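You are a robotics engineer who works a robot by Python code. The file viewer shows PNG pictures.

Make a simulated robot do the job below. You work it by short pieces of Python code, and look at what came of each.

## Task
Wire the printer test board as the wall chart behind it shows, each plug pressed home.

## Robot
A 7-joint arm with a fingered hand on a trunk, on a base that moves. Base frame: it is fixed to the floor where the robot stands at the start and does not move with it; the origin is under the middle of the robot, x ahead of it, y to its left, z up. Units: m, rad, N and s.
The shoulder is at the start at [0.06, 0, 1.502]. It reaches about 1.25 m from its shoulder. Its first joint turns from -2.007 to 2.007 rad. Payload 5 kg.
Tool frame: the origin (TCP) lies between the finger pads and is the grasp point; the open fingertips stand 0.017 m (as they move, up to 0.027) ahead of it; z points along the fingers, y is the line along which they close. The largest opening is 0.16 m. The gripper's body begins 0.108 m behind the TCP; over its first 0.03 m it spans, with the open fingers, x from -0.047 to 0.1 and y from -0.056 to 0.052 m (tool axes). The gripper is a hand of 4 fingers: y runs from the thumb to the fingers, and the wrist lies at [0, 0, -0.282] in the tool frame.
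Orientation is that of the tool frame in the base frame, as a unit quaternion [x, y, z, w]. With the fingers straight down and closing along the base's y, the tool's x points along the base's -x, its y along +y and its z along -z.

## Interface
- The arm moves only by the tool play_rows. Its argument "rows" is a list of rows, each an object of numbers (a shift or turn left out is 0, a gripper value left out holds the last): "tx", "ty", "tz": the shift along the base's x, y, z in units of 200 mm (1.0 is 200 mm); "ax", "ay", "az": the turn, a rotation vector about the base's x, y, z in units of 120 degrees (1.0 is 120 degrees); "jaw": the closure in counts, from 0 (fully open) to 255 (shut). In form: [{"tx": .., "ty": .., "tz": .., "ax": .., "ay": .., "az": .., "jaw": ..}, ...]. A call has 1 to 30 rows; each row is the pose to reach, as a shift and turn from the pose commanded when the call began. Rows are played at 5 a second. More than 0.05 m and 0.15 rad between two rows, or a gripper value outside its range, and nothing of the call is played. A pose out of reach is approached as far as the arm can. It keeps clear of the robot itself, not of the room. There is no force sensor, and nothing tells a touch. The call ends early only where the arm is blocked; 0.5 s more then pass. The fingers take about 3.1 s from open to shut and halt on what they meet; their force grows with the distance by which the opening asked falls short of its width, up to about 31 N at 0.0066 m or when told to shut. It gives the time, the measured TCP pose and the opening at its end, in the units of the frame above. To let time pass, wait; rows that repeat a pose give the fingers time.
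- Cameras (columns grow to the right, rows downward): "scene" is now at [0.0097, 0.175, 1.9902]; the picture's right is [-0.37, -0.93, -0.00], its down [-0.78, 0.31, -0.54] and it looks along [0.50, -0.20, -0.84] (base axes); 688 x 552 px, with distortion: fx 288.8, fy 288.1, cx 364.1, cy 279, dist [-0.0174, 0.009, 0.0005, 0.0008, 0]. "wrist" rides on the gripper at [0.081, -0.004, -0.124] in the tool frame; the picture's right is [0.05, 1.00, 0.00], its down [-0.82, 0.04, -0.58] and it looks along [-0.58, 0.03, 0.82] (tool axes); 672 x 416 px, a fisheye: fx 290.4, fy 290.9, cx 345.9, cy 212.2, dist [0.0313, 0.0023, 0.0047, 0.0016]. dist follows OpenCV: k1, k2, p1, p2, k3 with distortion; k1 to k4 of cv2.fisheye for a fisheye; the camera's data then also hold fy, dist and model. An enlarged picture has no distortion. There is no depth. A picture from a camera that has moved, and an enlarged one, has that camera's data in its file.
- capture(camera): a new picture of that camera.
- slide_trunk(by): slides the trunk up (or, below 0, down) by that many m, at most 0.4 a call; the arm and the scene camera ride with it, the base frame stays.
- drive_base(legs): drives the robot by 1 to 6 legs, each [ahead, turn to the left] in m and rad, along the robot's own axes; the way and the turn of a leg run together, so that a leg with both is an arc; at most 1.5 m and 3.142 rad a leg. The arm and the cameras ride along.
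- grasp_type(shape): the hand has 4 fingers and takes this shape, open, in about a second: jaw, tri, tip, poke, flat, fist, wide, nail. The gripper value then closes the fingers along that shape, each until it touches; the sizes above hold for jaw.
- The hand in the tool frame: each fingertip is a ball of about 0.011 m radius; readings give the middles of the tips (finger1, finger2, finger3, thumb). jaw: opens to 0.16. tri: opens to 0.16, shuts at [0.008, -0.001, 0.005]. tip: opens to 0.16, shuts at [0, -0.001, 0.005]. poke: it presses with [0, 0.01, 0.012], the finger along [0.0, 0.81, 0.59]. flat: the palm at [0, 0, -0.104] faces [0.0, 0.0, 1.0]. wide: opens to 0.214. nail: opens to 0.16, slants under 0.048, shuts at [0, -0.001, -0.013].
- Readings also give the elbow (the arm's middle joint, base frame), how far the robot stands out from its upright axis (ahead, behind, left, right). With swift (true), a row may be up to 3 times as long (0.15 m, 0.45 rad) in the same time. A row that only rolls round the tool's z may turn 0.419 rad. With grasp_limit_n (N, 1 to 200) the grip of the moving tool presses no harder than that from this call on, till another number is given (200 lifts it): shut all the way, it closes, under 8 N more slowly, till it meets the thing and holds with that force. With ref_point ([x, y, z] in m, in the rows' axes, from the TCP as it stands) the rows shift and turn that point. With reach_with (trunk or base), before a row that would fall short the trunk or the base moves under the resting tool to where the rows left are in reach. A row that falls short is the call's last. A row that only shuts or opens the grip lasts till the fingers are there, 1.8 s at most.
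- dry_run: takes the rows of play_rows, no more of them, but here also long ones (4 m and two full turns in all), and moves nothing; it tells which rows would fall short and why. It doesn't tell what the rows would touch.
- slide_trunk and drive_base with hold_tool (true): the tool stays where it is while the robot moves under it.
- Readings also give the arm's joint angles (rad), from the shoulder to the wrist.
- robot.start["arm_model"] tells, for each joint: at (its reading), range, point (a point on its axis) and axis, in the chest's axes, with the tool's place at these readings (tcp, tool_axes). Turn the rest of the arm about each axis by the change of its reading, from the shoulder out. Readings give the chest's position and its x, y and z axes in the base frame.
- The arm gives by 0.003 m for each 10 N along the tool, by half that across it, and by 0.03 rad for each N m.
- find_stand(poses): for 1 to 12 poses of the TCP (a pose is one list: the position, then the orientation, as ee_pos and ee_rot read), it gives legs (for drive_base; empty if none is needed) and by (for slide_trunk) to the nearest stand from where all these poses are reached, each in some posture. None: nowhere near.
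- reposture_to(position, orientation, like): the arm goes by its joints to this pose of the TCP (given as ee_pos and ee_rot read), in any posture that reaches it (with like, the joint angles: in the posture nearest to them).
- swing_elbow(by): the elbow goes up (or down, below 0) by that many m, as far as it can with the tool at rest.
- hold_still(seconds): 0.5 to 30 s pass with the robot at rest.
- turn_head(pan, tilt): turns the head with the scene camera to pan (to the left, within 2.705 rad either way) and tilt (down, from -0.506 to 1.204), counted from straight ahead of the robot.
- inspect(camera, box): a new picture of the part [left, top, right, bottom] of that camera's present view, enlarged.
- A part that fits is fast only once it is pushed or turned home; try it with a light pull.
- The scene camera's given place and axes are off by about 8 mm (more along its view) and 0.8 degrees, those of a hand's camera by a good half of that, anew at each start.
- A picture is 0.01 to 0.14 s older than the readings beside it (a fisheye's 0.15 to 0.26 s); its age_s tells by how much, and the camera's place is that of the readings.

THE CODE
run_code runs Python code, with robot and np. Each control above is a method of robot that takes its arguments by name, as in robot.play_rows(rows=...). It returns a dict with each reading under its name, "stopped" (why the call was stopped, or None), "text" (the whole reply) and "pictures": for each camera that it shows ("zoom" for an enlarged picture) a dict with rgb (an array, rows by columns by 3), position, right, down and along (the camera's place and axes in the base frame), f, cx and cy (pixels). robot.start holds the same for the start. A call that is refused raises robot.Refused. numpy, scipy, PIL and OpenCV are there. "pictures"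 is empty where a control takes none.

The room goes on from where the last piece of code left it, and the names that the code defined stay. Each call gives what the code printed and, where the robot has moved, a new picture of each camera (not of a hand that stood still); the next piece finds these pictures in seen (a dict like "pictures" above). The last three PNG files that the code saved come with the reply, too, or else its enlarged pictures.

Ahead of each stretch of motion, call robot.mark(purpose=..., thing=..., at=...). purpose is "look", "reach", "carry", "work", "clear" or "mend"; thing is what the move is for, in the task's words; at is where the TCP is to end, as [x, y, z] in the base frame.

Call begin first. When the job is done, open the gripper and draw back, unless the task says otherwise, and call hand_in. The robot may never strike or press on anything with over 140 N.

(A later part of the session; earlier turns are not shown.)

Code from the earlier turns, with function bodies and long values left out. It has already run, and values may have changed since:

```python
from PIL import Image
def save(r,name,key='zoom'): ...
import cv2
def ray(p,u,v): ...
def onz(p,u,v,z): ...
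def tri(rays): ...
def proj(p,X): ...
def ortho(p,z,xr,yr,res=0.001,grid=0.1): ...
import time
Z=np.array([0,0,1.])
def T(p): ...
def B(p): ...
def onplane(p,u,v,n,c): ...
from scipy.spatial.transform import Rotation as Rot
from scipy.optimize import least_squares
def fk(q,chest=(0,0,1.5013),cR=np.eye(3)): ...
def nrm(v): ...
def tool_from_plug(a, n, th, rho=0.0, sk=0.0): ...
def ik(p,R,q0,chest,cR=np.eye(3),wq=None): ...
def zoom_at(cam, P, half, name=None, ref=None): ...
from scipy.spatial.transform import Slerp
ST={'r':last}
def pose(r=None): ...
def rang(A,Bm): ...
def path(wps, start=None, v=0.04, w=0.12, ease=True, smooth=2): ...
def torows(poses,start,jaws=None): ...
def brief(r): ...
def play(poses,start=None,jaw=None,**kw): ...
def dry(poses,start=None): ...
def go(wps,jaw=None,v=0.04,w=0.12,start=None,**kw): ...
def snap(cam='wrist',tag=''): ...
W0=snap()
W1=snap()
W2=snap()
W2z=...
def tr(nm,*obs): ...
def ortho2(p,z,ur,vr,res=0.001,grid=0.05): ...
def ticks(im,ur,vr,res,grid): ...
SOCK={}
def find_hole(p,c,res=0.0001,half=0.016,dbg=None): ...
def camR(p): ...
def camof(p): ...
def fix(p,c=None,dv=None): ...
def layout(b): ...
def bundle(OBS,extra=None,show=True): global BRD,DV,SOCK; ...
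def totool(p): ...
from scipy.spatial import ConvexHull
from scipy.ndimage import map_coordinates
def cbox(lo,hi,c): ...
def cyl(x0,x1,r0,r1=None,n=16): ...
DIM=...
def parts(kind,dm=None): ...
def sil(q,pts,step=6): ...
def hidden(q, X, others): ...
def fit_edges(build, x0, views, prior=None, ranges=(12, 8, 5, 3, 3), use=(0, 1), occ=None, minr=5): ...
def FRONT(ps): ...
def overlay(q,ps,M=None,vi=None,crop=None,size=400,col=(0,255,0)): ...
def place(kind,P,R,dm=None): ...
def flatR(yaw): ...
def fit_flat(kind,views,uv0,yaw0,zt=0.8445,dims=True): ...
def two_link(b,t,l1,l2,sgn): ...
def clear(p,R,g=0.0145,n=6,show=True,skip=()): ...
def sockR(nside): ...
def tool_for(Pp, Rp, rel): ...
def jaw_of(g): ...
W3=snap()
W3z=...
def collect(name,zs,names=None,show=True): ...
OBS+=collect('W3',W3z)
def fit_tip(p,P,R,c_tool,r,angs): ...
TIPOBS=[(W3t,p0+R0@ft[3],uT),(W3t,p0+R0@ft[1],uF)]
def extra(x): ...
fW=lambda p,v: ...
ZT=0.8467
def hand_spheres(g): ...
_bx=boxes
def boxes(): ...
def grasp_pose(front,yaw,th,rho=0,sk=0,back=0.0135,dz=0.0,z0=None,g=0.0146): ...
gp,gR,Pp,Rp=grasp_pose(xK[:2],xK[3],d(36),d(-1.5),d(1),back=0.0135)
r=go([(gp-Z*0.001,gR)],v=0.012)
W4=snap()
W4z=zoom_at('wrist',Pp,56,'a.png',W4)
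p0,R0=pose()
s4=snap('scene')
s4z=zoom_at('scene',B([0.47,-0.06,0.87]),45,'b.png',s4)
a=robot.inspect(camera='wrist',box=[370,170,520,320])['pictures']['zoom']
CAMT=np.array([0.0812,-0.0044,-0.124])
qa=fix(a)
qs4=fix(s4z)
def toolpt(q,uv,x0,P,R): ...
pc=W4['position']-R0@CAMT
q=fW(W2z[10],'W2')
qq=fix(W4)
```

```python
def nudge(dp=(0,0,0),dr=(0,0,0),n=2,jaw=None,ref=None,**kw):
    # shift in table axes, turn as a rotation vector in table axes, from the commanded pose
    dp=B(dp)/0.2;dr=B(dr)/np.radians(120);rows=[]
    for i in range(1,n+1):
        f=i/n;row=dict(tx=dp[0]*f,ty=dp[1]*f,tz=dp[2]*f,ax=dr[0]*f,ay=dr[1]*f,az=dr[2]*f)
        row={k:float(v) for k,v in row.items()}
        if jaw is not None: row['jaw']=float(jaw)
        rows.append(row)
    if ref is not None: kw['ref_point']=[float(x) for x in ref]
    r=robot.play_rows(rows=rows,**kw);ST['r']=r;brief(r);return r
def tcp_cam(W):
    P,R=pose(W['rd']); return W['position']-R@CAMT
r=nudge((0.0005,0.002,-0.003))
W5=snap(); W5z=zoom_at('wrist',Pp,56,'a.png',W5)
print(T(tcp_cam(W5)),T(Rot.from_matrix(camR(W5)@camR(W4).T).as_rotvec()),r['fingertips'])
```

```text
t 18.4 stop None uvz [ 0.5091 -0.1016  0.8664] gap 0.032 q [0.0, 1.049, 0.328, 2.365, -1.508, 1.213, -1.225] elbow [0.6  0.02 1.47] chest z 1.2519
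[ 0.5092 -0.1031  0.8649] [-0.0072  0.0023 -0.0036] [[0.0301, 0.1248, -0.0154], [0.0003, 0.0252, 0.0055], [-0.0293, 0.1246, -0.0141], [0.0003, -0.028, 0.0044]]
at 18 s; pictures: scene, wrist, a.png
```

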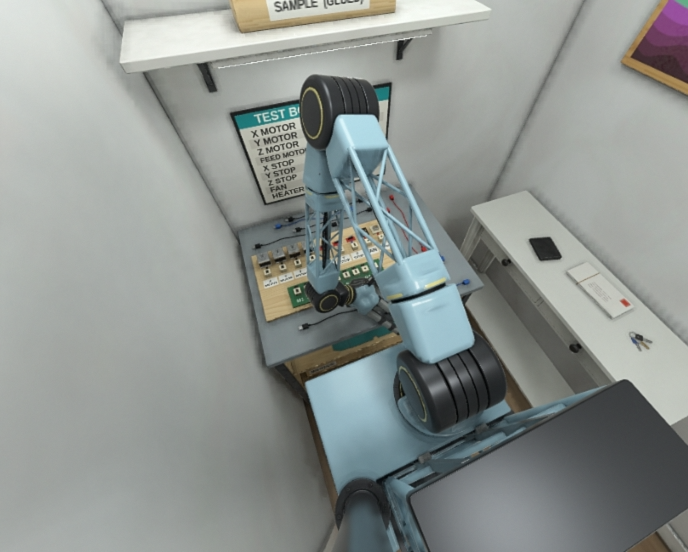

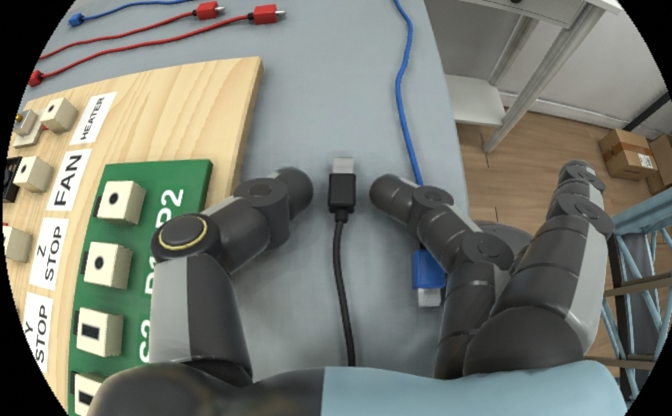

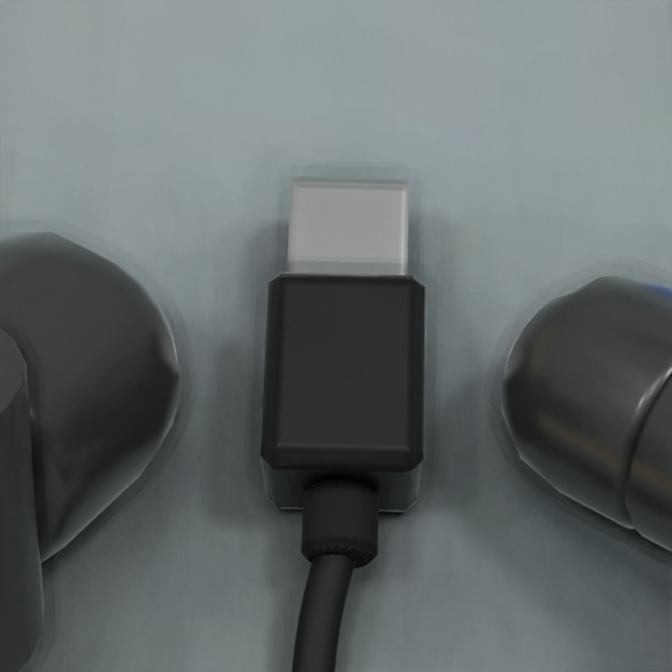

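```python
r=nudge((-0.0003,0.0008,0.0058))
W6=snap(); W6z=zoom_at('wrist',Pp,56,'a.png',W6)
print(T(tcp_cam(W6)),T(Rot.from_matrix(camR(W6)@camR(W5).T).as_rotvec()),r['fingertips'])
def extra(x):
    out=[(x[14]-0.8878)/0.0004]
    for p,X,uv in TIPOBS: out+=list((proj(fix(p,x[:6]),X)-uv)/p['f']*0.152/0.0009)
    return out
bundle(OBS,extra)
```

```text
t 19.3 stop None uvz [ 0.5104 -0.1001  0.8664] gap 0.0277 q [0.003, 1.04, 0.332, 2.372, -1.511, 1.203, -1.222] elbow [0.6  0.01 1.47] chest z 1.2516
[ 0.5096 -0.1016  0.8666] [ 0.0128 -0.0044  0.0012] [[0.0294, 0.1229, -0.0144], [0.0001, 0.0236, 0.0058], [-0.0293, 0.1246, -0.0141], [0.0004, -0.0265, 0.0037]]
rms 0.5300584612924426
wrist [ 1.3386  4.9457 -5.2498  0.5602  0.5649 -4.8389] sd [0.6 0.6 0.5 0.9 0.9 2. ]
scene [ 1.2421  2.1617 -7.1735 -0.9179 11.1736  9.5384]
board [ 0.6394  0.0525  0.8875 -0.008   0.117  -0.    ] sd [0.71 0.62 0.38 1.88 0.06 0.06]
S1 [ 0.01  0.02 -0.05 -0.01  0.16  0.14]
W1 [ 0.19 -0.03  0.71  0.87 -0.81 -0.55]
W2 [ 0.06  0.4  -1.28  0.02 -0.52  0.44]
W3 [-0.21 -0.67  0.29 -0.46  1.35 -0.13]
at 19 s; pictures: scene, wrist, a.png
```

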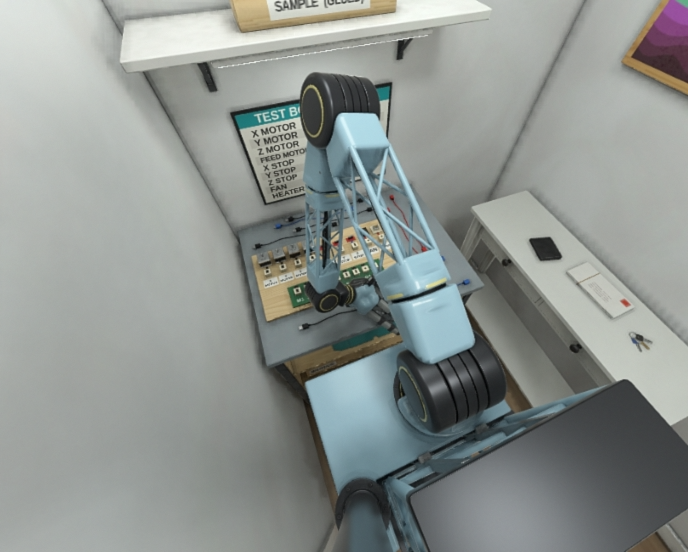

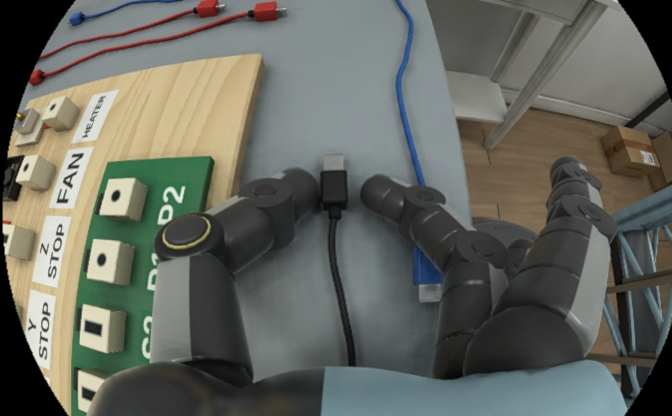

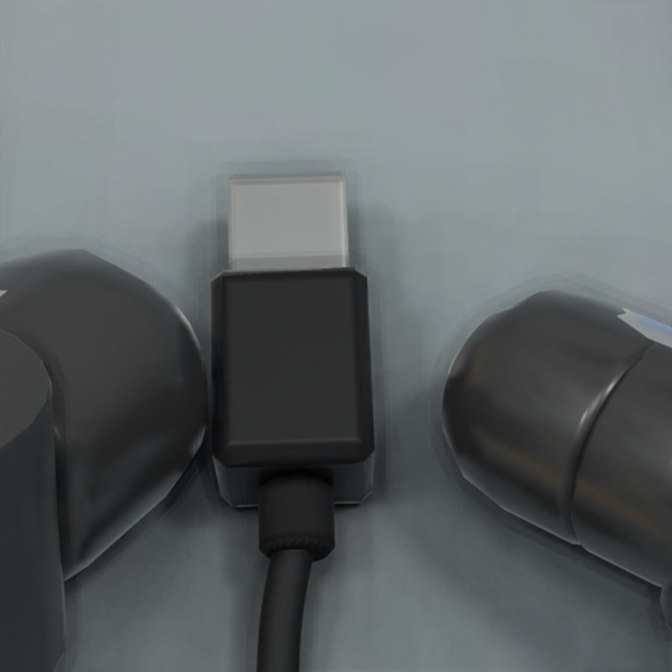

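```python
print(r['text'])
rr=robot.capture(camera='wrist');print(rr['text'])
W7=snap(); W7z=zoom_at('wrist',Pp,56,'a.png',W7); print(W7['age_s'],W6['age_s'],T(tcp_cam(W7)),W6z['cx'],W5z['cx'],W7z['cx'])
```

```text
clock: 19.3
ee_pos: [0.4819, -0.1956, 0.8664]
ee_rot: [-0.553, 0.697, -0.297, -0.347]
finger_gap: 0.0277
shape: tip
fingertips: [[0.0294, 0.1229, -0.0144], [0.0001, 0.0236, 0.0058], [-0.0293, 0.1246, -0.0141], [0.0004, -0.0265, 0.0037]]
joint angles: [0.003, 1.04, 0.332, 2.372, -1.511, 1.203, -1.222]
elbow: [0.5922, -0.1028, 1.4715]
joints allow a turn about the tool's z of: [4.189, -1.745]
trunk travel left (down, up): [-0.607, 0.383]
robot x, y, heading: [0.0905, -0.0179, -0.194]
stands out: [0.591, 0.31, 0.35, 0.35]
chest position: [0.0898, -0.0177, 1.2516]
chest axes: [[0.9823, -0.1874, 0.0001], [0.1874, 0.9823, -0.0002], [-0.0001, 0.0003, 1.0]]
head pan, tilt: [-0.379, 1.004]
taken
0.187 0.187 [ 0.5096 -0.1016  0.8666] 359.9 365.9 359.9
at 19 s; pictures: a.png
```

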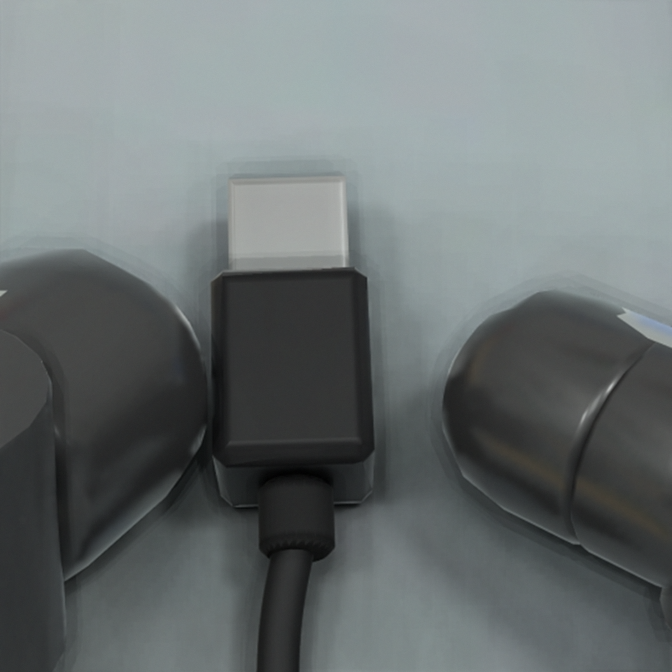

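```python
robot.mark(purpose='reach',thing='plug of the front black lead',at=list(pose()[0]))
r=robot.play_rows(rows=[{'jaw':255},{'jaw':255}],grasp_limit_n=18);ST['r']=r;brief(r);print(r['fingertips'])
W8=snap(); W8z=zoom_at('wrist',Pp,56,'a.png',W8);print(T(tcp_cam(W8)))
```

```text
t 20.2 stop None uvz [ 0.5121 -0.0995  0.8672] gap 0.0105 q [0.002, 1.038, 0.332, 2.372, -1.515, 1.204, -1.216] elbow [0.6  0.02 1.47] chest z 1.2518
[[0.0307, 0.1249, -0.0156], [0.0003, 0.0169, 0.0065], [-0.0299, 0.1242, -0.0154], [0.0007, -0.021, 0.0048]]
[ 0.5117 -0.0998  0.8657]
at 20 s; pictures: scene, wrist, a.png
```

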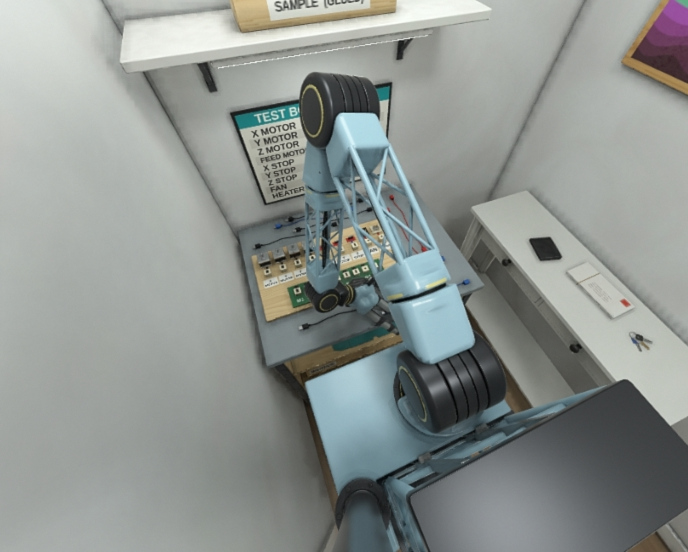

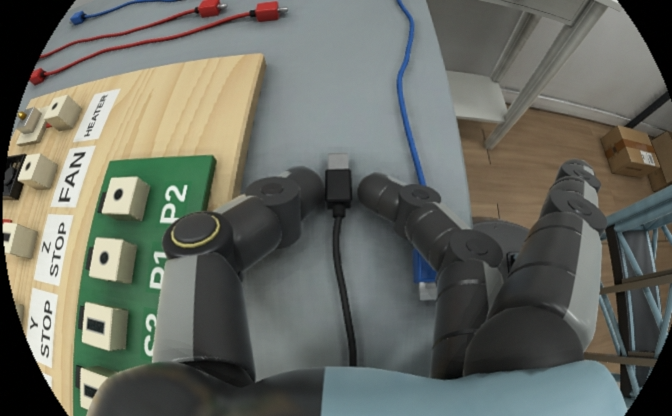

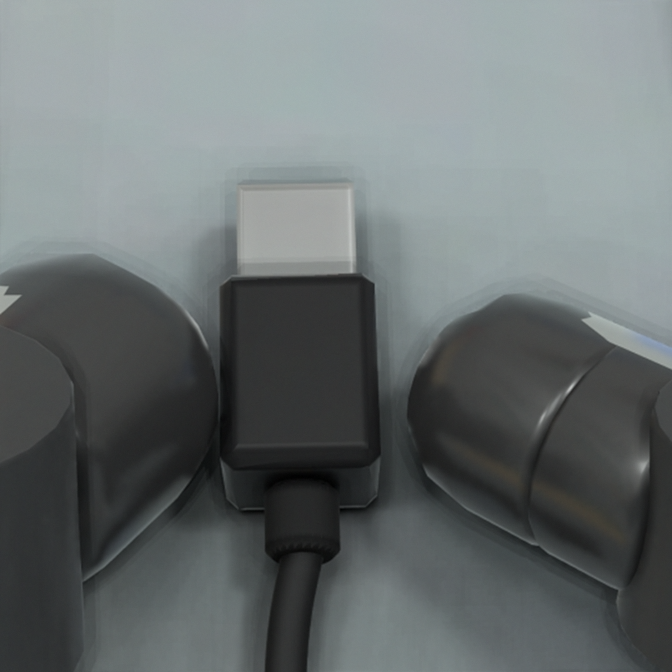

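```python
time.sleep(0.6)
W8=snap(); W8z=zoom_at('wrist',Pp,56,'a.png',W8);print(T(tcp_cam(W8)),W8['age_s'],W8z['age_s'])
```

```text
[ 0.5117 -0.0998  0.8657] 0.188 0.188
at 20 s; pictures: a.png
```

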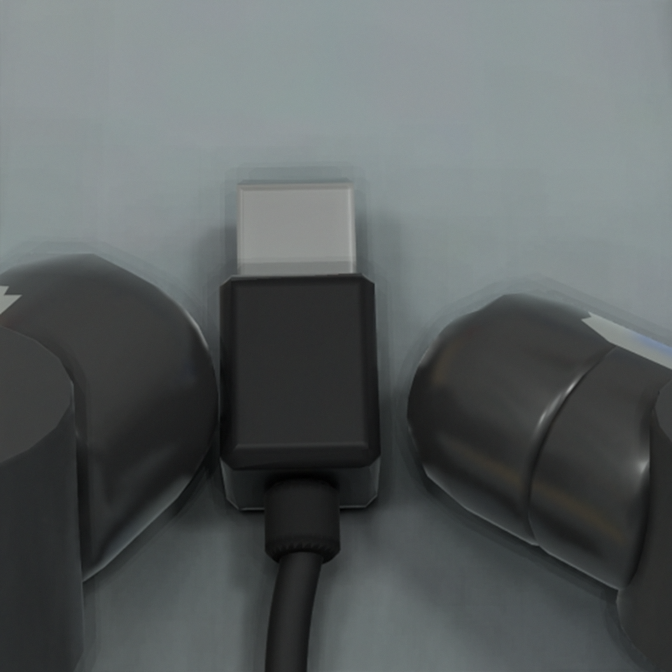

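```python
r=robot.hold_still(seconds=0.5);ST['r']=r;brief(r);print(r['fingertips'])
W8=snap(); W8z=zoom_at('wrist',Pp,56,'a.png',W8);print(T(tcp_cam(W8)),W8['age_s'],W8z['age_s'])
```

```text
t 20.7 stop None uvz [ 0.5122 -0.0998  0.8663] gap 0.0102 q [0.002, 1.04, 0.33, 2.372, -1.517, 1.204, -1.216] elbow [0.6  0.02 1.47] chest z 1.2517
[[0.0292, 0.1196, -0.0108], [-0.0002, 0.0129, 0.0056], [-0.0308, 0.1197, -0.011], [0.0004, -0.0195, 0.004]]
[ 0.5115 -0.1001  0.8663] 0.165 0.165
at 21 s; pictures: scene, wrist, a.png
```

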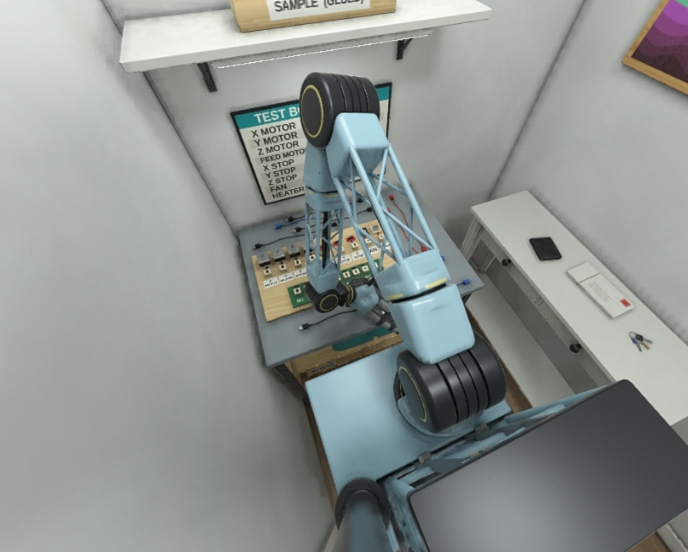

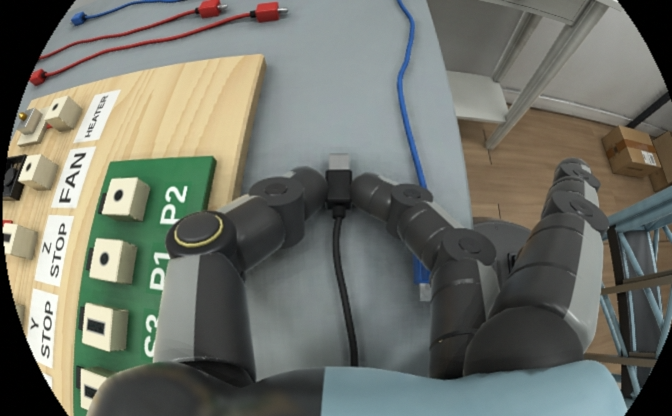

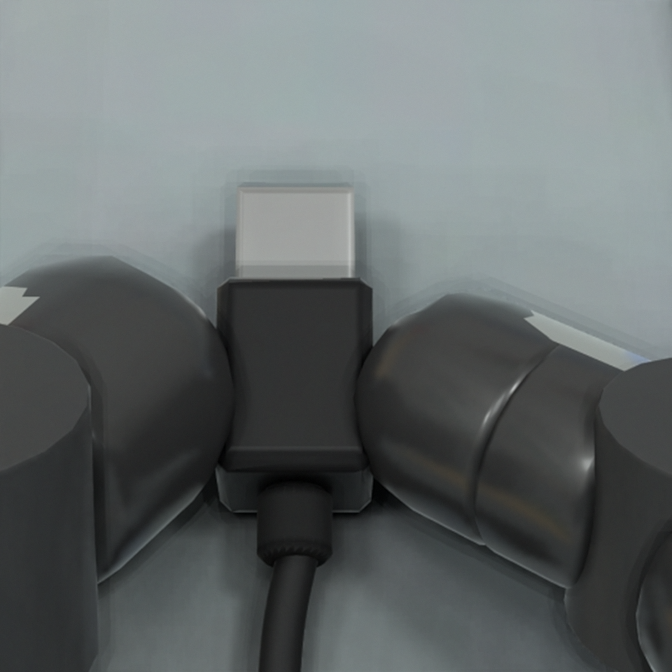

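```python
ZT=0.8507
def boxes():
    Bx=_bx(); o=np.array([-0.003,0.002,0.0046])
    for k in Bx:
        lo,hi=map(np.array,Bx[k])
        if k in('table','board','pcb','backwall','leftwall'): Bx[k]=(lo+o,hi+o)
        elif k[:3] in('mot','sha','fan','hea','lev') or k.startswith('sw'): Bx[k]=(lo,hi+[0,0,o[2]])
    Bx['table'][1][2]=ZT
    return Bx
def toolpose(W):
    P,R=pose(W['rd']); R=camR(W)@MCAM.T; return W['position']-R@CAMT,R
MCAM=Rot.from_matrix([pose(W['rd'])[1].T@camR(W) for W in(W0,W1,W2,W3,W4,W5,W6,W8)]).mean().as_matrix()
CAMT=np.mean([pose(W['rd'])[1].T@(W['position']-pose(W['rd'])[0]) for W in(W0,W1,W2,W3,W4,W5,W6,W8)],0);print(CAMT)
P8,R8=toolpose(W8)
rel=(R8.T@(B([0.5137,-0.1177,ZT+0.0073])-P8),R8.T@flatR(-1.578));print(rel)
def ikp(p,R,q0):
    r=ST['r'];return ik(p,R,np.array(q0),r['chest position'],np.array(r['chest axes']).T)
tp,tR=tool_for(B(SOCK['YM'])+Z*0.04,sockR('R'),rel)
p0,R0=pose()
wps=[(p0+B([0,0.01,0.06]),R0),(B([0.62,0.06,1.0]),Slerp([0,1],Rot.from_matrix([R0,tR]))(0.55).as_matrix()),(tp+Z*0.03,tR),(tp,tR)]
dry(path(wps))
print(ikp(tp,tR,[0,1,0.3,1.8,-2,-0.6,-0.9])[0])
```

```text
[ 0.0817 -0.0044 -0.1232]
(array([ 0.0037, -0.0021,  0.0198]), array([[ 0.581 , -0.0368,  0.8131],
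       [-0.0131, -0.9993, -0.0359],
       [ 0.8138,  0.0102, -0.581 ]]))
every row is in reach
fingertips at the last pose, as now bent (base frame): [[0.657, 0.061, 0.936], [0.769, 0.07, 0.939], [0.668, 0.108, 0.972], [0.8, 0.062, 0.94]]
[ 0.0853  0.7804  0.1998  1.9626 -2.1585 -0.5854 -0.7775]
at 21 s; pictures: scene, wrist
```

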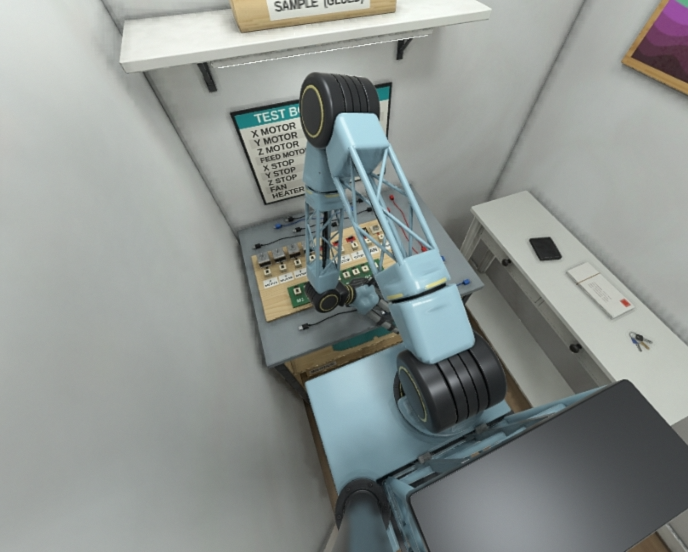

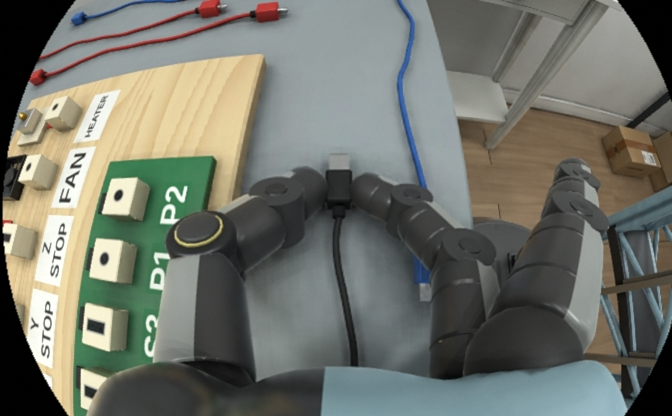

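```python
robot.mark(purpose='carry',thing='black lead plug to Y MOTOR',at=list(tp))
r=go(wps[:2],v=0.035,w=0.11)
print(r['fingertips'])
W9=snap(); p0,R0=pose(); W9z=zoom_at('wrist',p0+R0@rel[0],56,'a.png',W9)
s9=snap('scene'); s9z=zoom_at('scene',B([0.6,0.12,0.9]),80,'b.png',s9)
```

```text
t 23.6 stop None uvz [0.6205 0.0622 0.9999] gap 0.0097 q [0.543, 0.606, 0.841, 2.288, -0.925, 0.663, -2.086] elbow [ 0.43 -0.13  1.64] chest z 1.2522
 err mm [ 0.5  2.2 -0.1] rot [0.0109 0.0109 0.0066]
[[0.03, 0.0946, 0.0045], [-0.0007, 0.0136, 0.006], [-0.0297, 0.0942, 0.0047], [-0.0001, -0.0179, 0.0043]]
at 24 s; pictures: scene, wrist, a.png, b.png
```

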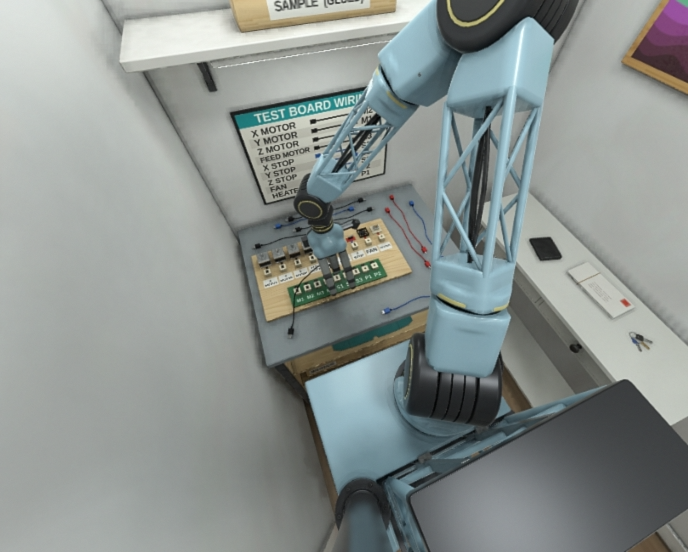

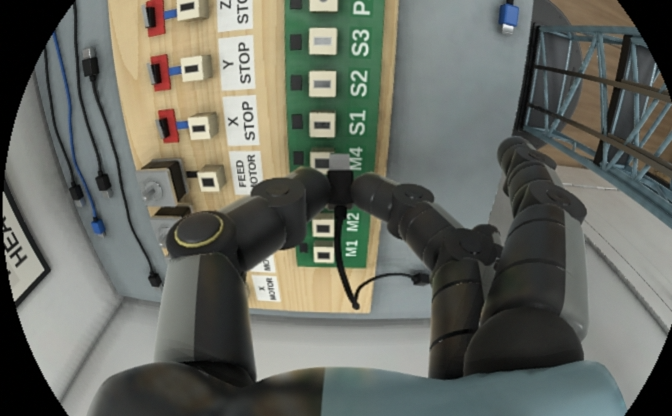

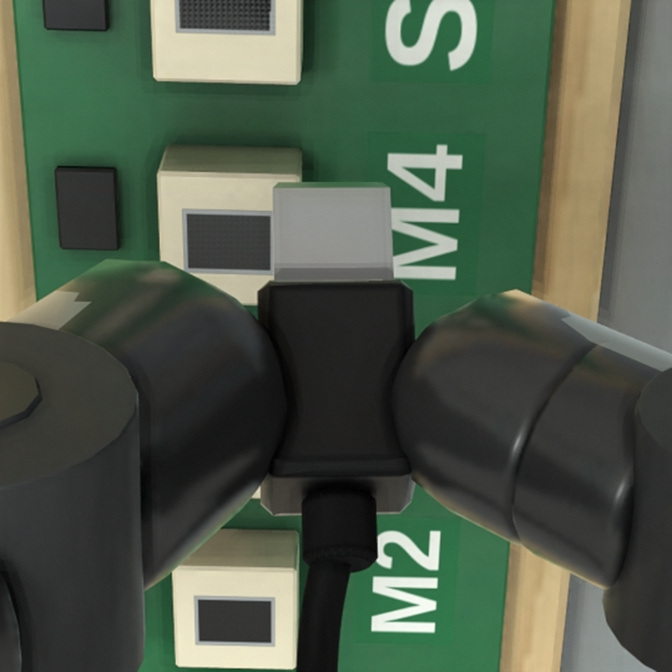

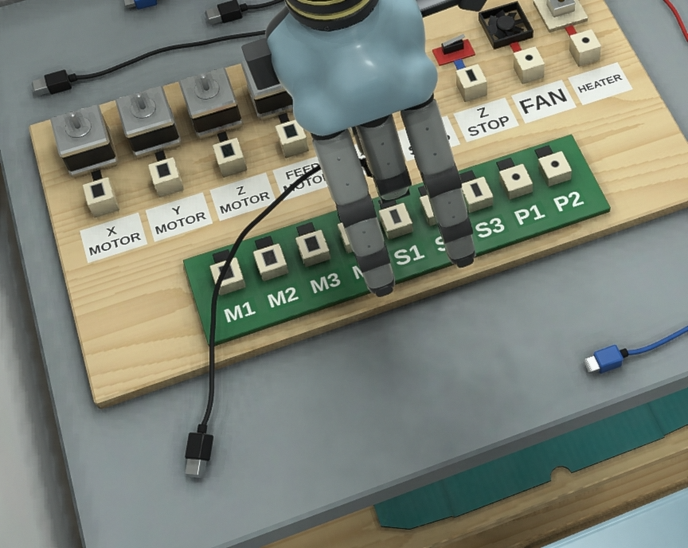

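```python
r=robot.hold_still(seconds=1.0);ST['r']=r;brief(r);print(r['fingertips'])
W9=snap(); p0,R0=pose(); W9z=zoom_at('wrist',p0+R0@rel[0],56,None,W9)
W9s=[zoom_at('wrist',B(SOCK[k]),56,None,W9) for k in('S2','XS','M1','ZS')]
OBS+=collect('W9',W9s)
```

```text
t 25.3 stop None uvz [0.6205 0.0619 0.9996] gap 0.0101 q [0.545, 0.606, 0.841, 2.288, -0.925, 0.661, -2.087] elbow [ 0.43 -0.13  1.64] chest z 1.2522
[[0.03, 0.0946, 0.0045], [-0.0007, 0.0136, 0.006], [-0.0297, 0.0942, 0.0047], [-0.0002, -0.0189, 0.0043]]
W9 S1 [-0.17 -1.35  0.  ] [ 7.1 14.7]
W9 S2 [-0.15 -1.42  0.  ] [ 7.1 14.8]
W9 FM [ 0.13 -1.08  0.  ] [10.7 14.5]
W9 XS [ 0.2  -1.21  0.  ] [ 7.1 14.7]
W9 M1 [-0.21 -1.24  0.  ] [10.8 14.5]
W9 M2 [-0.2  -1.24  0.  ] [10.8 14.5]
W9 YS [ 0.28 -1.39  0.  ] [ 7.1 14.7]
W9 ZS [ 0.33 -1.57  0.  ] [ 7.  14.7]
at 25 s; pictures: scene, wrist, 112_zoom.png, 113_zoom.png, 114_zoom.png
```

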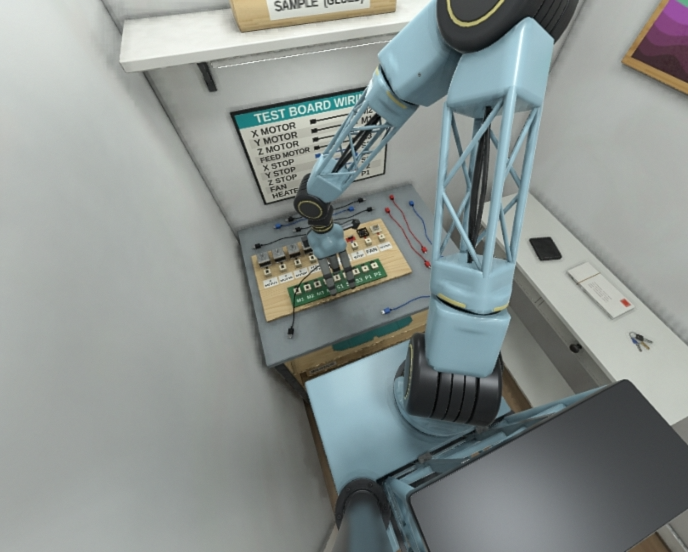

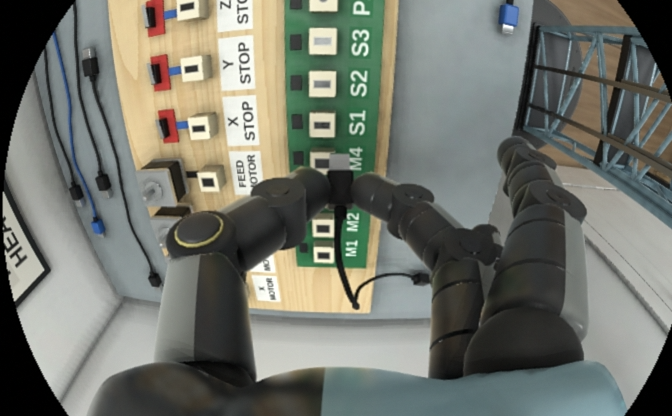

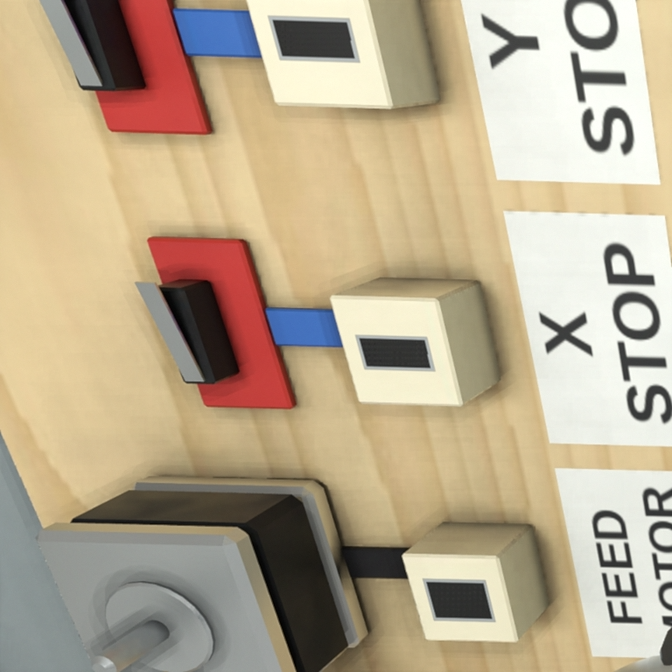

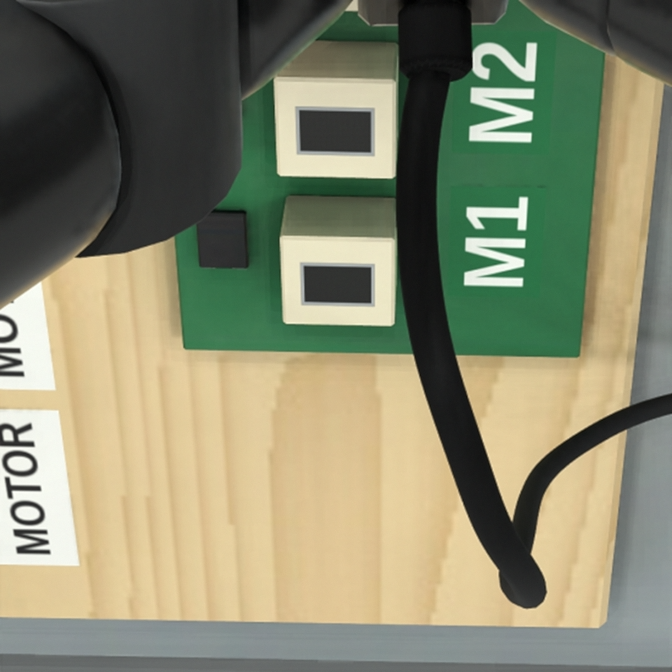

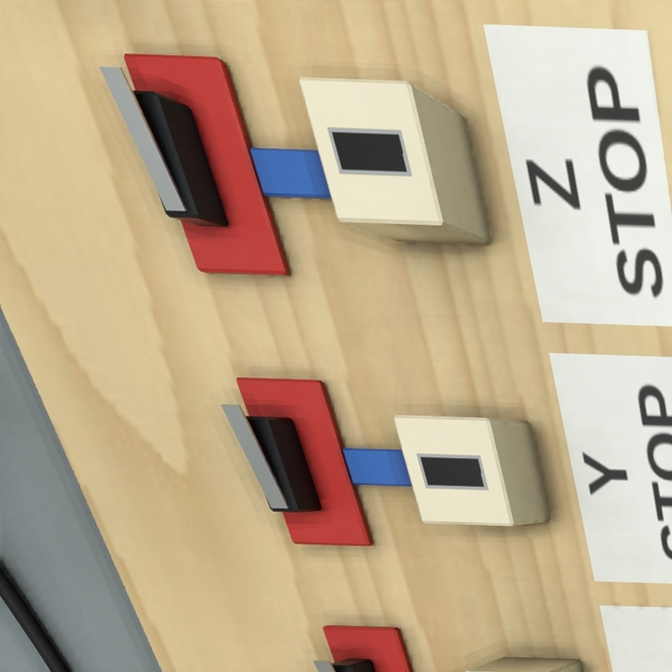

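```python
bundle(OBS,extra)
_hs2=hand_spheres
def hand_spheres(g,sq=False):
    nm,c,r=_hs2(g); c=c.copy()
    if sq:
        base=np.array([0.035,-0.12]);tip=np.array([0.0945,0.0046]);pip=two_link(base,tip,0.0705,0.0692,1);dip=tip+nrm(pip-tip)*0.022
        seq=[tip,(tip+dip)/2,dip,dip,dip*.67+pip*.33,dip*.34+pip*.66,pip,pip]+[pip*(1-t)+base*t for t in(.25,.5,.75,1)]
        for f in('f1','f3'):
            idx=[i for i,k in enumerate(nm) if k.startswith(f)]
            for i,s in zip(idx,seq): c[i,1:]=s
    return nm,c,r
def clear(p,R,g=0.0145,sq=False,n=6,show=True,skip=(),more=None):
    nm,c,rad=hand_spheres(g,sq); X=T(p+c@R.T); out=[]; Bx=boxes(); Bx.update(more or {})
    grp={}
    for i,x in enumerate(nm): grp.setdefault(x[:2] if x[0] in 'ft' else x,[]).append(i)
    for k,(lo,hi) in Bx.items():
        if k in skip: continue
        lo=np.array(lo);hi=np.array(hi);q=np.maximum(lo-X,X-hi); dd=np.linalg.norm(np.maximum(q,0),axis=1)+np.minimum(q.max(1),0)-rad
        for idx in grp.values():
            i=idx[int(np.argmin(dd[idx]))]; out.append((float(round(dd[i]*1000,1)),nm[i],k))
    out.sort()
    if show: print('  ',out[:n])
    return out
q=fix(s9z);print('L plug',T(onz(q,199,445,ZT+0.012)),T(onz(q,195,468,ZT+0.01)))
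def fit_hand(kind,W,Wz,rel0,sig=(0.002,0.002,0.002,0.1,0.1,0.1),more=(),dims=False,use=(0,1),ranges=(14,10,6,4,3,3)):
    P,R=toolpose(W); ft=np.array(W['rd']['fingertips'])
    sph=ConvexHull(np.random.RandomState(0).randn(200,3)).points; sph=sph/np.linalg.norm(sph,axis=1)[:,None]
    occ=[P+R@ft[3]+sph*0.0145,P+R@ft[1]+sph*0.0125]
    def getrel(x): return rel0[0]+rel0[1]@x[:3],rel0[1]@Rot.from_rotvec(x[3:6]).as_matrix()
    def build(x):
        t,Rr=getrel(x); return place(kind,P+R@t,R@Rr,x[6:] if dims else None)
    x0=np.r_[np.zeros(6),DIM[kind] if dims else []]
    views=[fix(Wz)]+list(more)
    x,sd,M,rms=fit_edges(build,x0,views,prior=lambda x:np.r_[x[:6]/np.array(sig),(x[6:]-x0[6:])/0.001],occ=occ,use=use,ranges=ranges)
    print('d',np.round(x*1000,2),'sd',np.round(sd*1000,2),'rms',round(rms,2))
    return getrel(x),np.hstack([overlay(q,build(x),M,i,size=560) for i,q in enumerate(views)])
DIM['K']=np.array([.0198,.0147,.0138,.012,.0117,.008])
rel9,im=fit_hand('K',W9,W9z,rel);Image.fromarray(im).save('a.png');print(rel9)
for k in('XM','YM'): clear(*tool_for(B(SOCK[k]),sockR('R'),rel9),0.011,True)
```

```text
rms 0.5292840964472675
wrist [ 1.115   4.5438 -4.8566 -0.0016  0.7281 -4.3949] sd [0.6 0.5 0.4 0.8 0.8 1.7]
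scene [ 1.7506  1.9273 -6.8908 -0.9832 11.1841  9.7662]
board [ 0.6395  0.0519  0.8873 -0.0083  0.117  -0.    ] sd [0.67 0.53 0.36 1.57 0.05 0.06]
S1 [ 0.01  0.01 -0.05 -0.01  0.16  0.14]
W1 [ 0.11 -0.27  0.43  1.16 -0.89 -0.76]
W2 [ 0.12  0.19 -1.47  0.52 -0.49  0.27]
W3 [-0.08 -0.77  0.25 -0.02  1.19 -0.35]
W9 [-0.23  0.38  0.53 -1.11  0.13  0.62]
L plug [0.5154 0.2562 0.8627] [0.4994 0.2639 0.8607]
d [-1.21  0.68 -2.32 65.28 19.46 61.02] sd [0.12 0.02 0.22 5.51 4.31 2.84] rms 0.58
(array([ 0.0011, -0.0026,  0.0202]), array([[ 0.5633, -0.0182,  0.826 ],
       [-0.074 , -0.9969,  0.0285],
       [ 0.8229, -0.0771, -0.5629]]))
   [(0.3, 'thdip', 'motXM'), (1.4, 'thtip', 'XM'), (4.6, 'f2tip', 'XM'), (5.7, 'thdip', 'motYM'), (6.9, 'thpip', 'shaftYM'), (12.2, 'thm', 'shaftXM')]
   [(-0.3, 'f1tip', 'M1'), (0.3, 'thdip', 'motYM'), (1.4, 'thtip', 'YM'), (4.6, 'f2tip', 'YM'), (5.7, 'thdip', 'motZM'), (6.4, 'f1tip', 'M2')]
at 25 s; pictures: a.png
```

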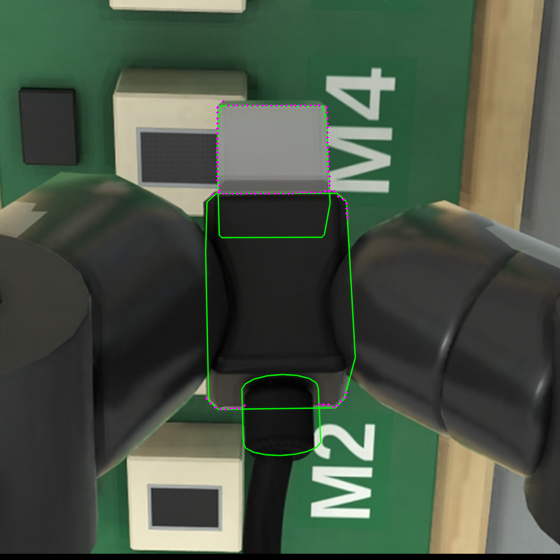

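```python
def crop(p,cx,cy,h,s=2,gam=0.6):
    A=np.array([[s,0,s*(h*0.62-cx)],[0,s,s*(h-cy)]]);im=cv2.warpAffine(p['rgb'],A,(int(2*h*0.62*s),int(2*h*s)),flags=cv2.INTER_CUBIC)
    return (255*(im/255.)**gam).astype(np.uint8)
Image.fromarray(np.hstack([crop(W5z,345,370,210),crop(W8z,297,372,210),crop(W9z,336,372,210)])).save('a.png')
print([(p['f'],p['cx'],p['cy']) for p in(W5z,W8z,W9z)])
```

```text
[(1678.7, 365.9, 500.8), (1675.0, 335.1, 524.8), (1675.0, 365.8, 524.8)]
at 25 s; pictures: a.png
```

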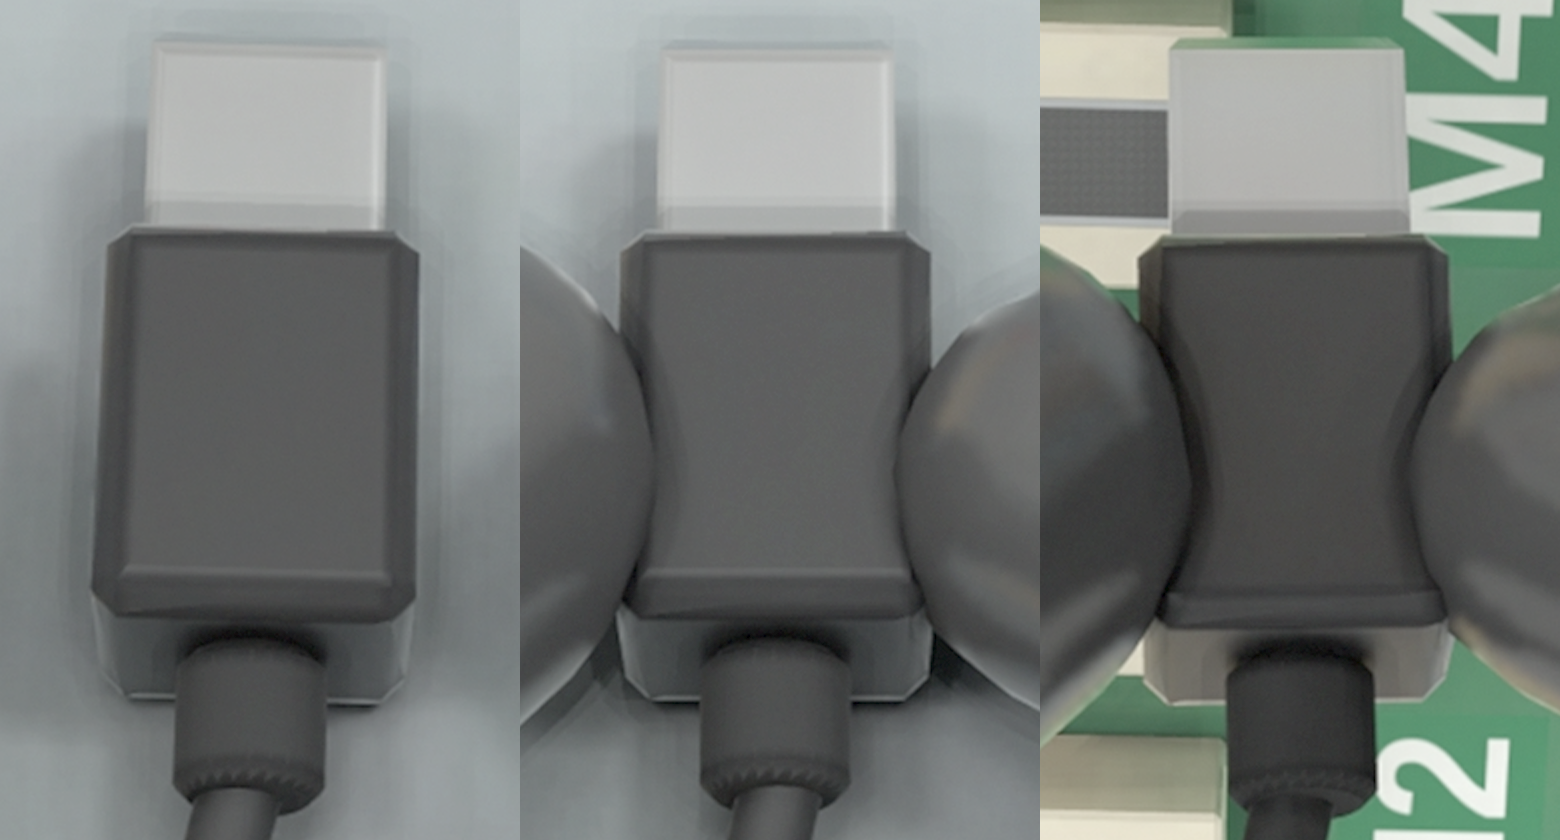

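```python
DIM['K']=np.array([.020,.0147,.014,.012,.0117,.008,.0014,.0007]);DIM['B']=np.array([.020,.0147,.014,.009,.0117,.0045,.0014,.0007]);DIM['R']=np.array([.020,.0147,.014,.009,.005,.005,.0014,.0007])
def parts(kind,dm=None):
    L,W,H,bl,bw,bh,c,cb=DIM[kind] if dm is None else dm
    body=cbox([-L,-W/2,-H/2],[0,W/2,H/2],c)
    if kind=='R': blade=np.r_[cyl(-0.001,bl-0.003,bw/2),cyl(bl-0.001,bl,bw*0.38,bw*0.2)]
    else: blade=cbox([-0.002,-bw/2,-bh/2],[bl,bw/2,bh/2],cb)
    return [body,blade,cyl(-L-0.006,-L,0.0034)]
def hull_edges(q,pts,inner):
    h=ConvexHull(pts);eq=h.equations;front=eq[:,:3]@q['position']+eq[:,3]>0;out=set()
    for f,(s,nb) in enumerate(zip(h.simplices,h.neighbors)):
        for k in range(3):
            g=nb[k]
            if g<f or eq[f,:3]@eq[g,:3]>0.999: continue
            if front[f]!=front[g] or (inner and front[f] and front[g]): out.add((s[(k+1)%3],s[(k+2)%3],bool(front[f]!=front[g])))
    return sorted(out)
def fit_edges(build,x0,views,prior=None,ranges=(12,8,5,3,3),use=(0,1),occ=None,minr=3,inner_at=4,vshift=None):
    x=np.array(x0,float); ims=[np.sqrt(cv2.GaussianBlur(q['rgb'].astype(np.float32),(0,0),1.0)+8)*16 for q in views]
    sh_=lambda x,vi: 0 if vshift is None else vshift(x,vi)
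    for rg in ranges:
        ps0=build(x); M=[]
        for vi,q in enumerate(views):
            ps=[p+sh_(x,vi) for p in ps0]
            mmpx=np.linalg.norm(ps[0].mean(0)-q['position'])/q['f']*1000
            r_=max(2,int(round(rg*min(1.0,0.12/mmpx)))); fr=FRONT(ps)
            for pi in use:
                uv=proj(q,ps[pi]); sm=[]
                for i,j,issil in hull_edges(q,ps[pi],rg<=inner_at and mmpx<0.15 and pi==0):
                    n=int(np.linalg.norm(uv[j]-uv[i])//(5 if mmpx<0.3 else 3))
                    sm+=[(i,j,t,issil) for t in (np.arange(n)+0.5)/max(n,1)]
                if not sm: continue
                I=np.array([s[0] for s in sm]);J=np.array([s[1] for s in sm]);t=np.array([s[2] for s in sm])[:,None];SI=np.array([s[3] for s in sm])
                X=ps[pi][I]*(1-t)+ps[pi][J]*t; c=proj(q,X); e=uv[J]-uv[I]; e/=np.linalg.norm(e,axis=1)[:,None]; n=np.c_[e[:,1],-e[:,0]]
                ok=~hidden(q,X,[p for k,p in enumerate(ps) if k!=pi])
                for oc in (occ or []):
                    hu=proj(q,oc); eq=ConvexHull(hu).equations; ok&=~((c@eq[:,:2].T+eq[:,2]).max(1)<0)
                if pi==1: ok&=(X-fr[0])@fr[1]>0.001
                H,W=ims[vi].shape[:2]; ok&=(c[:,0]>r_+2)&(c[:,0]<W-r_-3)&(c[:,1]>r_+2)&(c[:,1]<H-r_-3)
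                s=np.arange(-r_-1,r_+1.01,0.5); pr=0
                for sh in(-2,0,2):
                    pp=c[:,None,:]+e[:,None,:]*sh+n[:,None,:]*s[None,:,None]
                    pr=pr+np.stack([map_coordinates(ims[vi][...,ch],[pp[...,1],pp[...,0]],order=1,mode='nearest') for ch in range(3)],-1)/3
                g=np.linalg.norm(pr[:,2:]-pr[:,:-2],axis=-1); s2=s[1:-1]
                gw=g*np.exp(-0.5*(s2/(1.2*r_))**2)
                k=np.clip(gw.argmax(1),1,len(s2)-2); ar=np.arange(len(k))
                a,b,cc=g[ar,k-1],g[ar,k],g[ar,k+1]; den=a-2*b+cc; off=np.where(den<-1e-6,0.5*(a-cc)/np.where(den<-1e-6,den,-1),0).clip(-1,1)
                tg=c+n*(s2[k]+0.5*off)[:,None]; ok&=(b>minr)&(b>=a)&(b>=cc)
                if ok.any(): M.append((vi,pi,I[ok],J[ok],t[ok],tg[ok],n[ok],np.minimum(1,b[ok]/12)))
        def f(x):
            ps=build(x);res=[]
            for vi,pi,I,J,t,tg,n,w in M:
                res.append(((proj(views[vi],ps[pi][I]*(1-t)+ps[pi][J]*t+sh_(x,vi))-tg)*n).sum(1)*w)
            res=np.concatenate(res); sc=max(0.8,rg/4); res=np.sign(res)*sc*np.sqrt(np.log1p((res/sc)**2))
            return np.r_[res,prior(x)] if prior else res
        s=least_squares(f,x,x_scale=0.001,max_nfev=20); x=s.x
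    try: sd=np.sqrt(np.diag(np.linalg.inv(s.jac.T@s.jac)))
    except Exception: sd=None
    return x,sd,M,float(np.sqrt(np.mean(s.fun**2)))
def overlay(q,ps,M=None,vi=None,crop=None,size=400,col=(0,255,0),gam=0.7,shift=0):
    ps=[p+shift for p in ps]
    c=proj(q,np.concatenate(ps[:3])); lo=c.min(0);hi=c.max(0);h=crop or (hi-lo).max()*0.62; m=(lo+hi)/2; s=size/(2*h)
    A=np.array([[s,0,size/2-s*m[0]],[0,s,size/2-s*m[1]]]); im=cv2.warpAffine(q['rgb'],A,(size,size),flags=cv2.INTER_CUBIC)
    im=(255*(im/255.)**gam).astype(np.uint8);i0=im.copy()
    for k,p in enumerate(ps):
        uv=proj(q,p)*s+A[:,2]
        for i,j,si in hull_edges(q,p,k==0): cv2.line(im,tuple((uv[i]*16).astype(int).tolist()),tuple((uv[j]*16).astype(int).tolist()),col,1,cv2.LINE_AA,4)
    im=cv2.addWeighted(im,0.6,i0,0.4,0)
    for mm in (M or []):
        if mm[0]==vi:
            for pt in mm[5]*s+A[:,2]: im[int(round(pt[1]))%size,int(round(pt[0]))%size]=(255,0,255)
    return im
def fit_dims(kind,views,uv0,yaw0,offs=None):
    nv=len(views)
    def build(x): return place(kind,B([x[0],x[1],ZT+x[5]/2]),flatR(x[2]),x[3:11])
    x0=np.r_[uv0,yaw0,DIM[kind],np.zeros(3*nv) if offs is None else np.ravel(offs)]
    vs=lambda x,vi:x[11+3*vi:14+3*vi]
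    x,sd,M,rms=fit_edges(build,x0,views,prior=lambda x:np.r_[(x[3:11]-x0[3:11])/0.0004,x[11:]/0.0002],vshift=vs,ranges=(16,12,8,5,4,3,3))
    print(kind,x[:3],np.round(x[3:11]*1000,2),'sd',np.round(sd[3:11]*1000,2),'offs',np.round(x[11:]*1000,2),'rms',round(rms,2))
    return x,np.hstack([overlay(q,build(x),M,i,size=500,shift=vs(x,i)) for i,q in enumerate(views)])
qa=fW(W3z[0],'W3');c=T(onz(qa,360,305,ZT+0.014));print(c,T(onz(fix(W5z),345,275,ZT+0.014)))
x,im=fit_dims('K',[qa,fix(W5z),fW(W2z[10],'W2')],c[:2]+[0,-0.001],-1.578);Image.fromarray(im).save('a.png')
```

```text
[ 0.5118 -0.117   0.8647] [ 0.5103 -0.1153  0.8647]
K [ 0.5112 -0.1172 -1.5829] [19.91 14.8  14.17 11.32 11.62  7.94  1.54  0.51] sd [0.04 0.02 0.08 0.14 0.04 0.36 0.02 0.24] offs [ 0.49 -0.48  0.28 -0.91  0.97 -0.69  0.42 -0.49  0.09] rms 0.56
at 25 s; pictures: a.png
```

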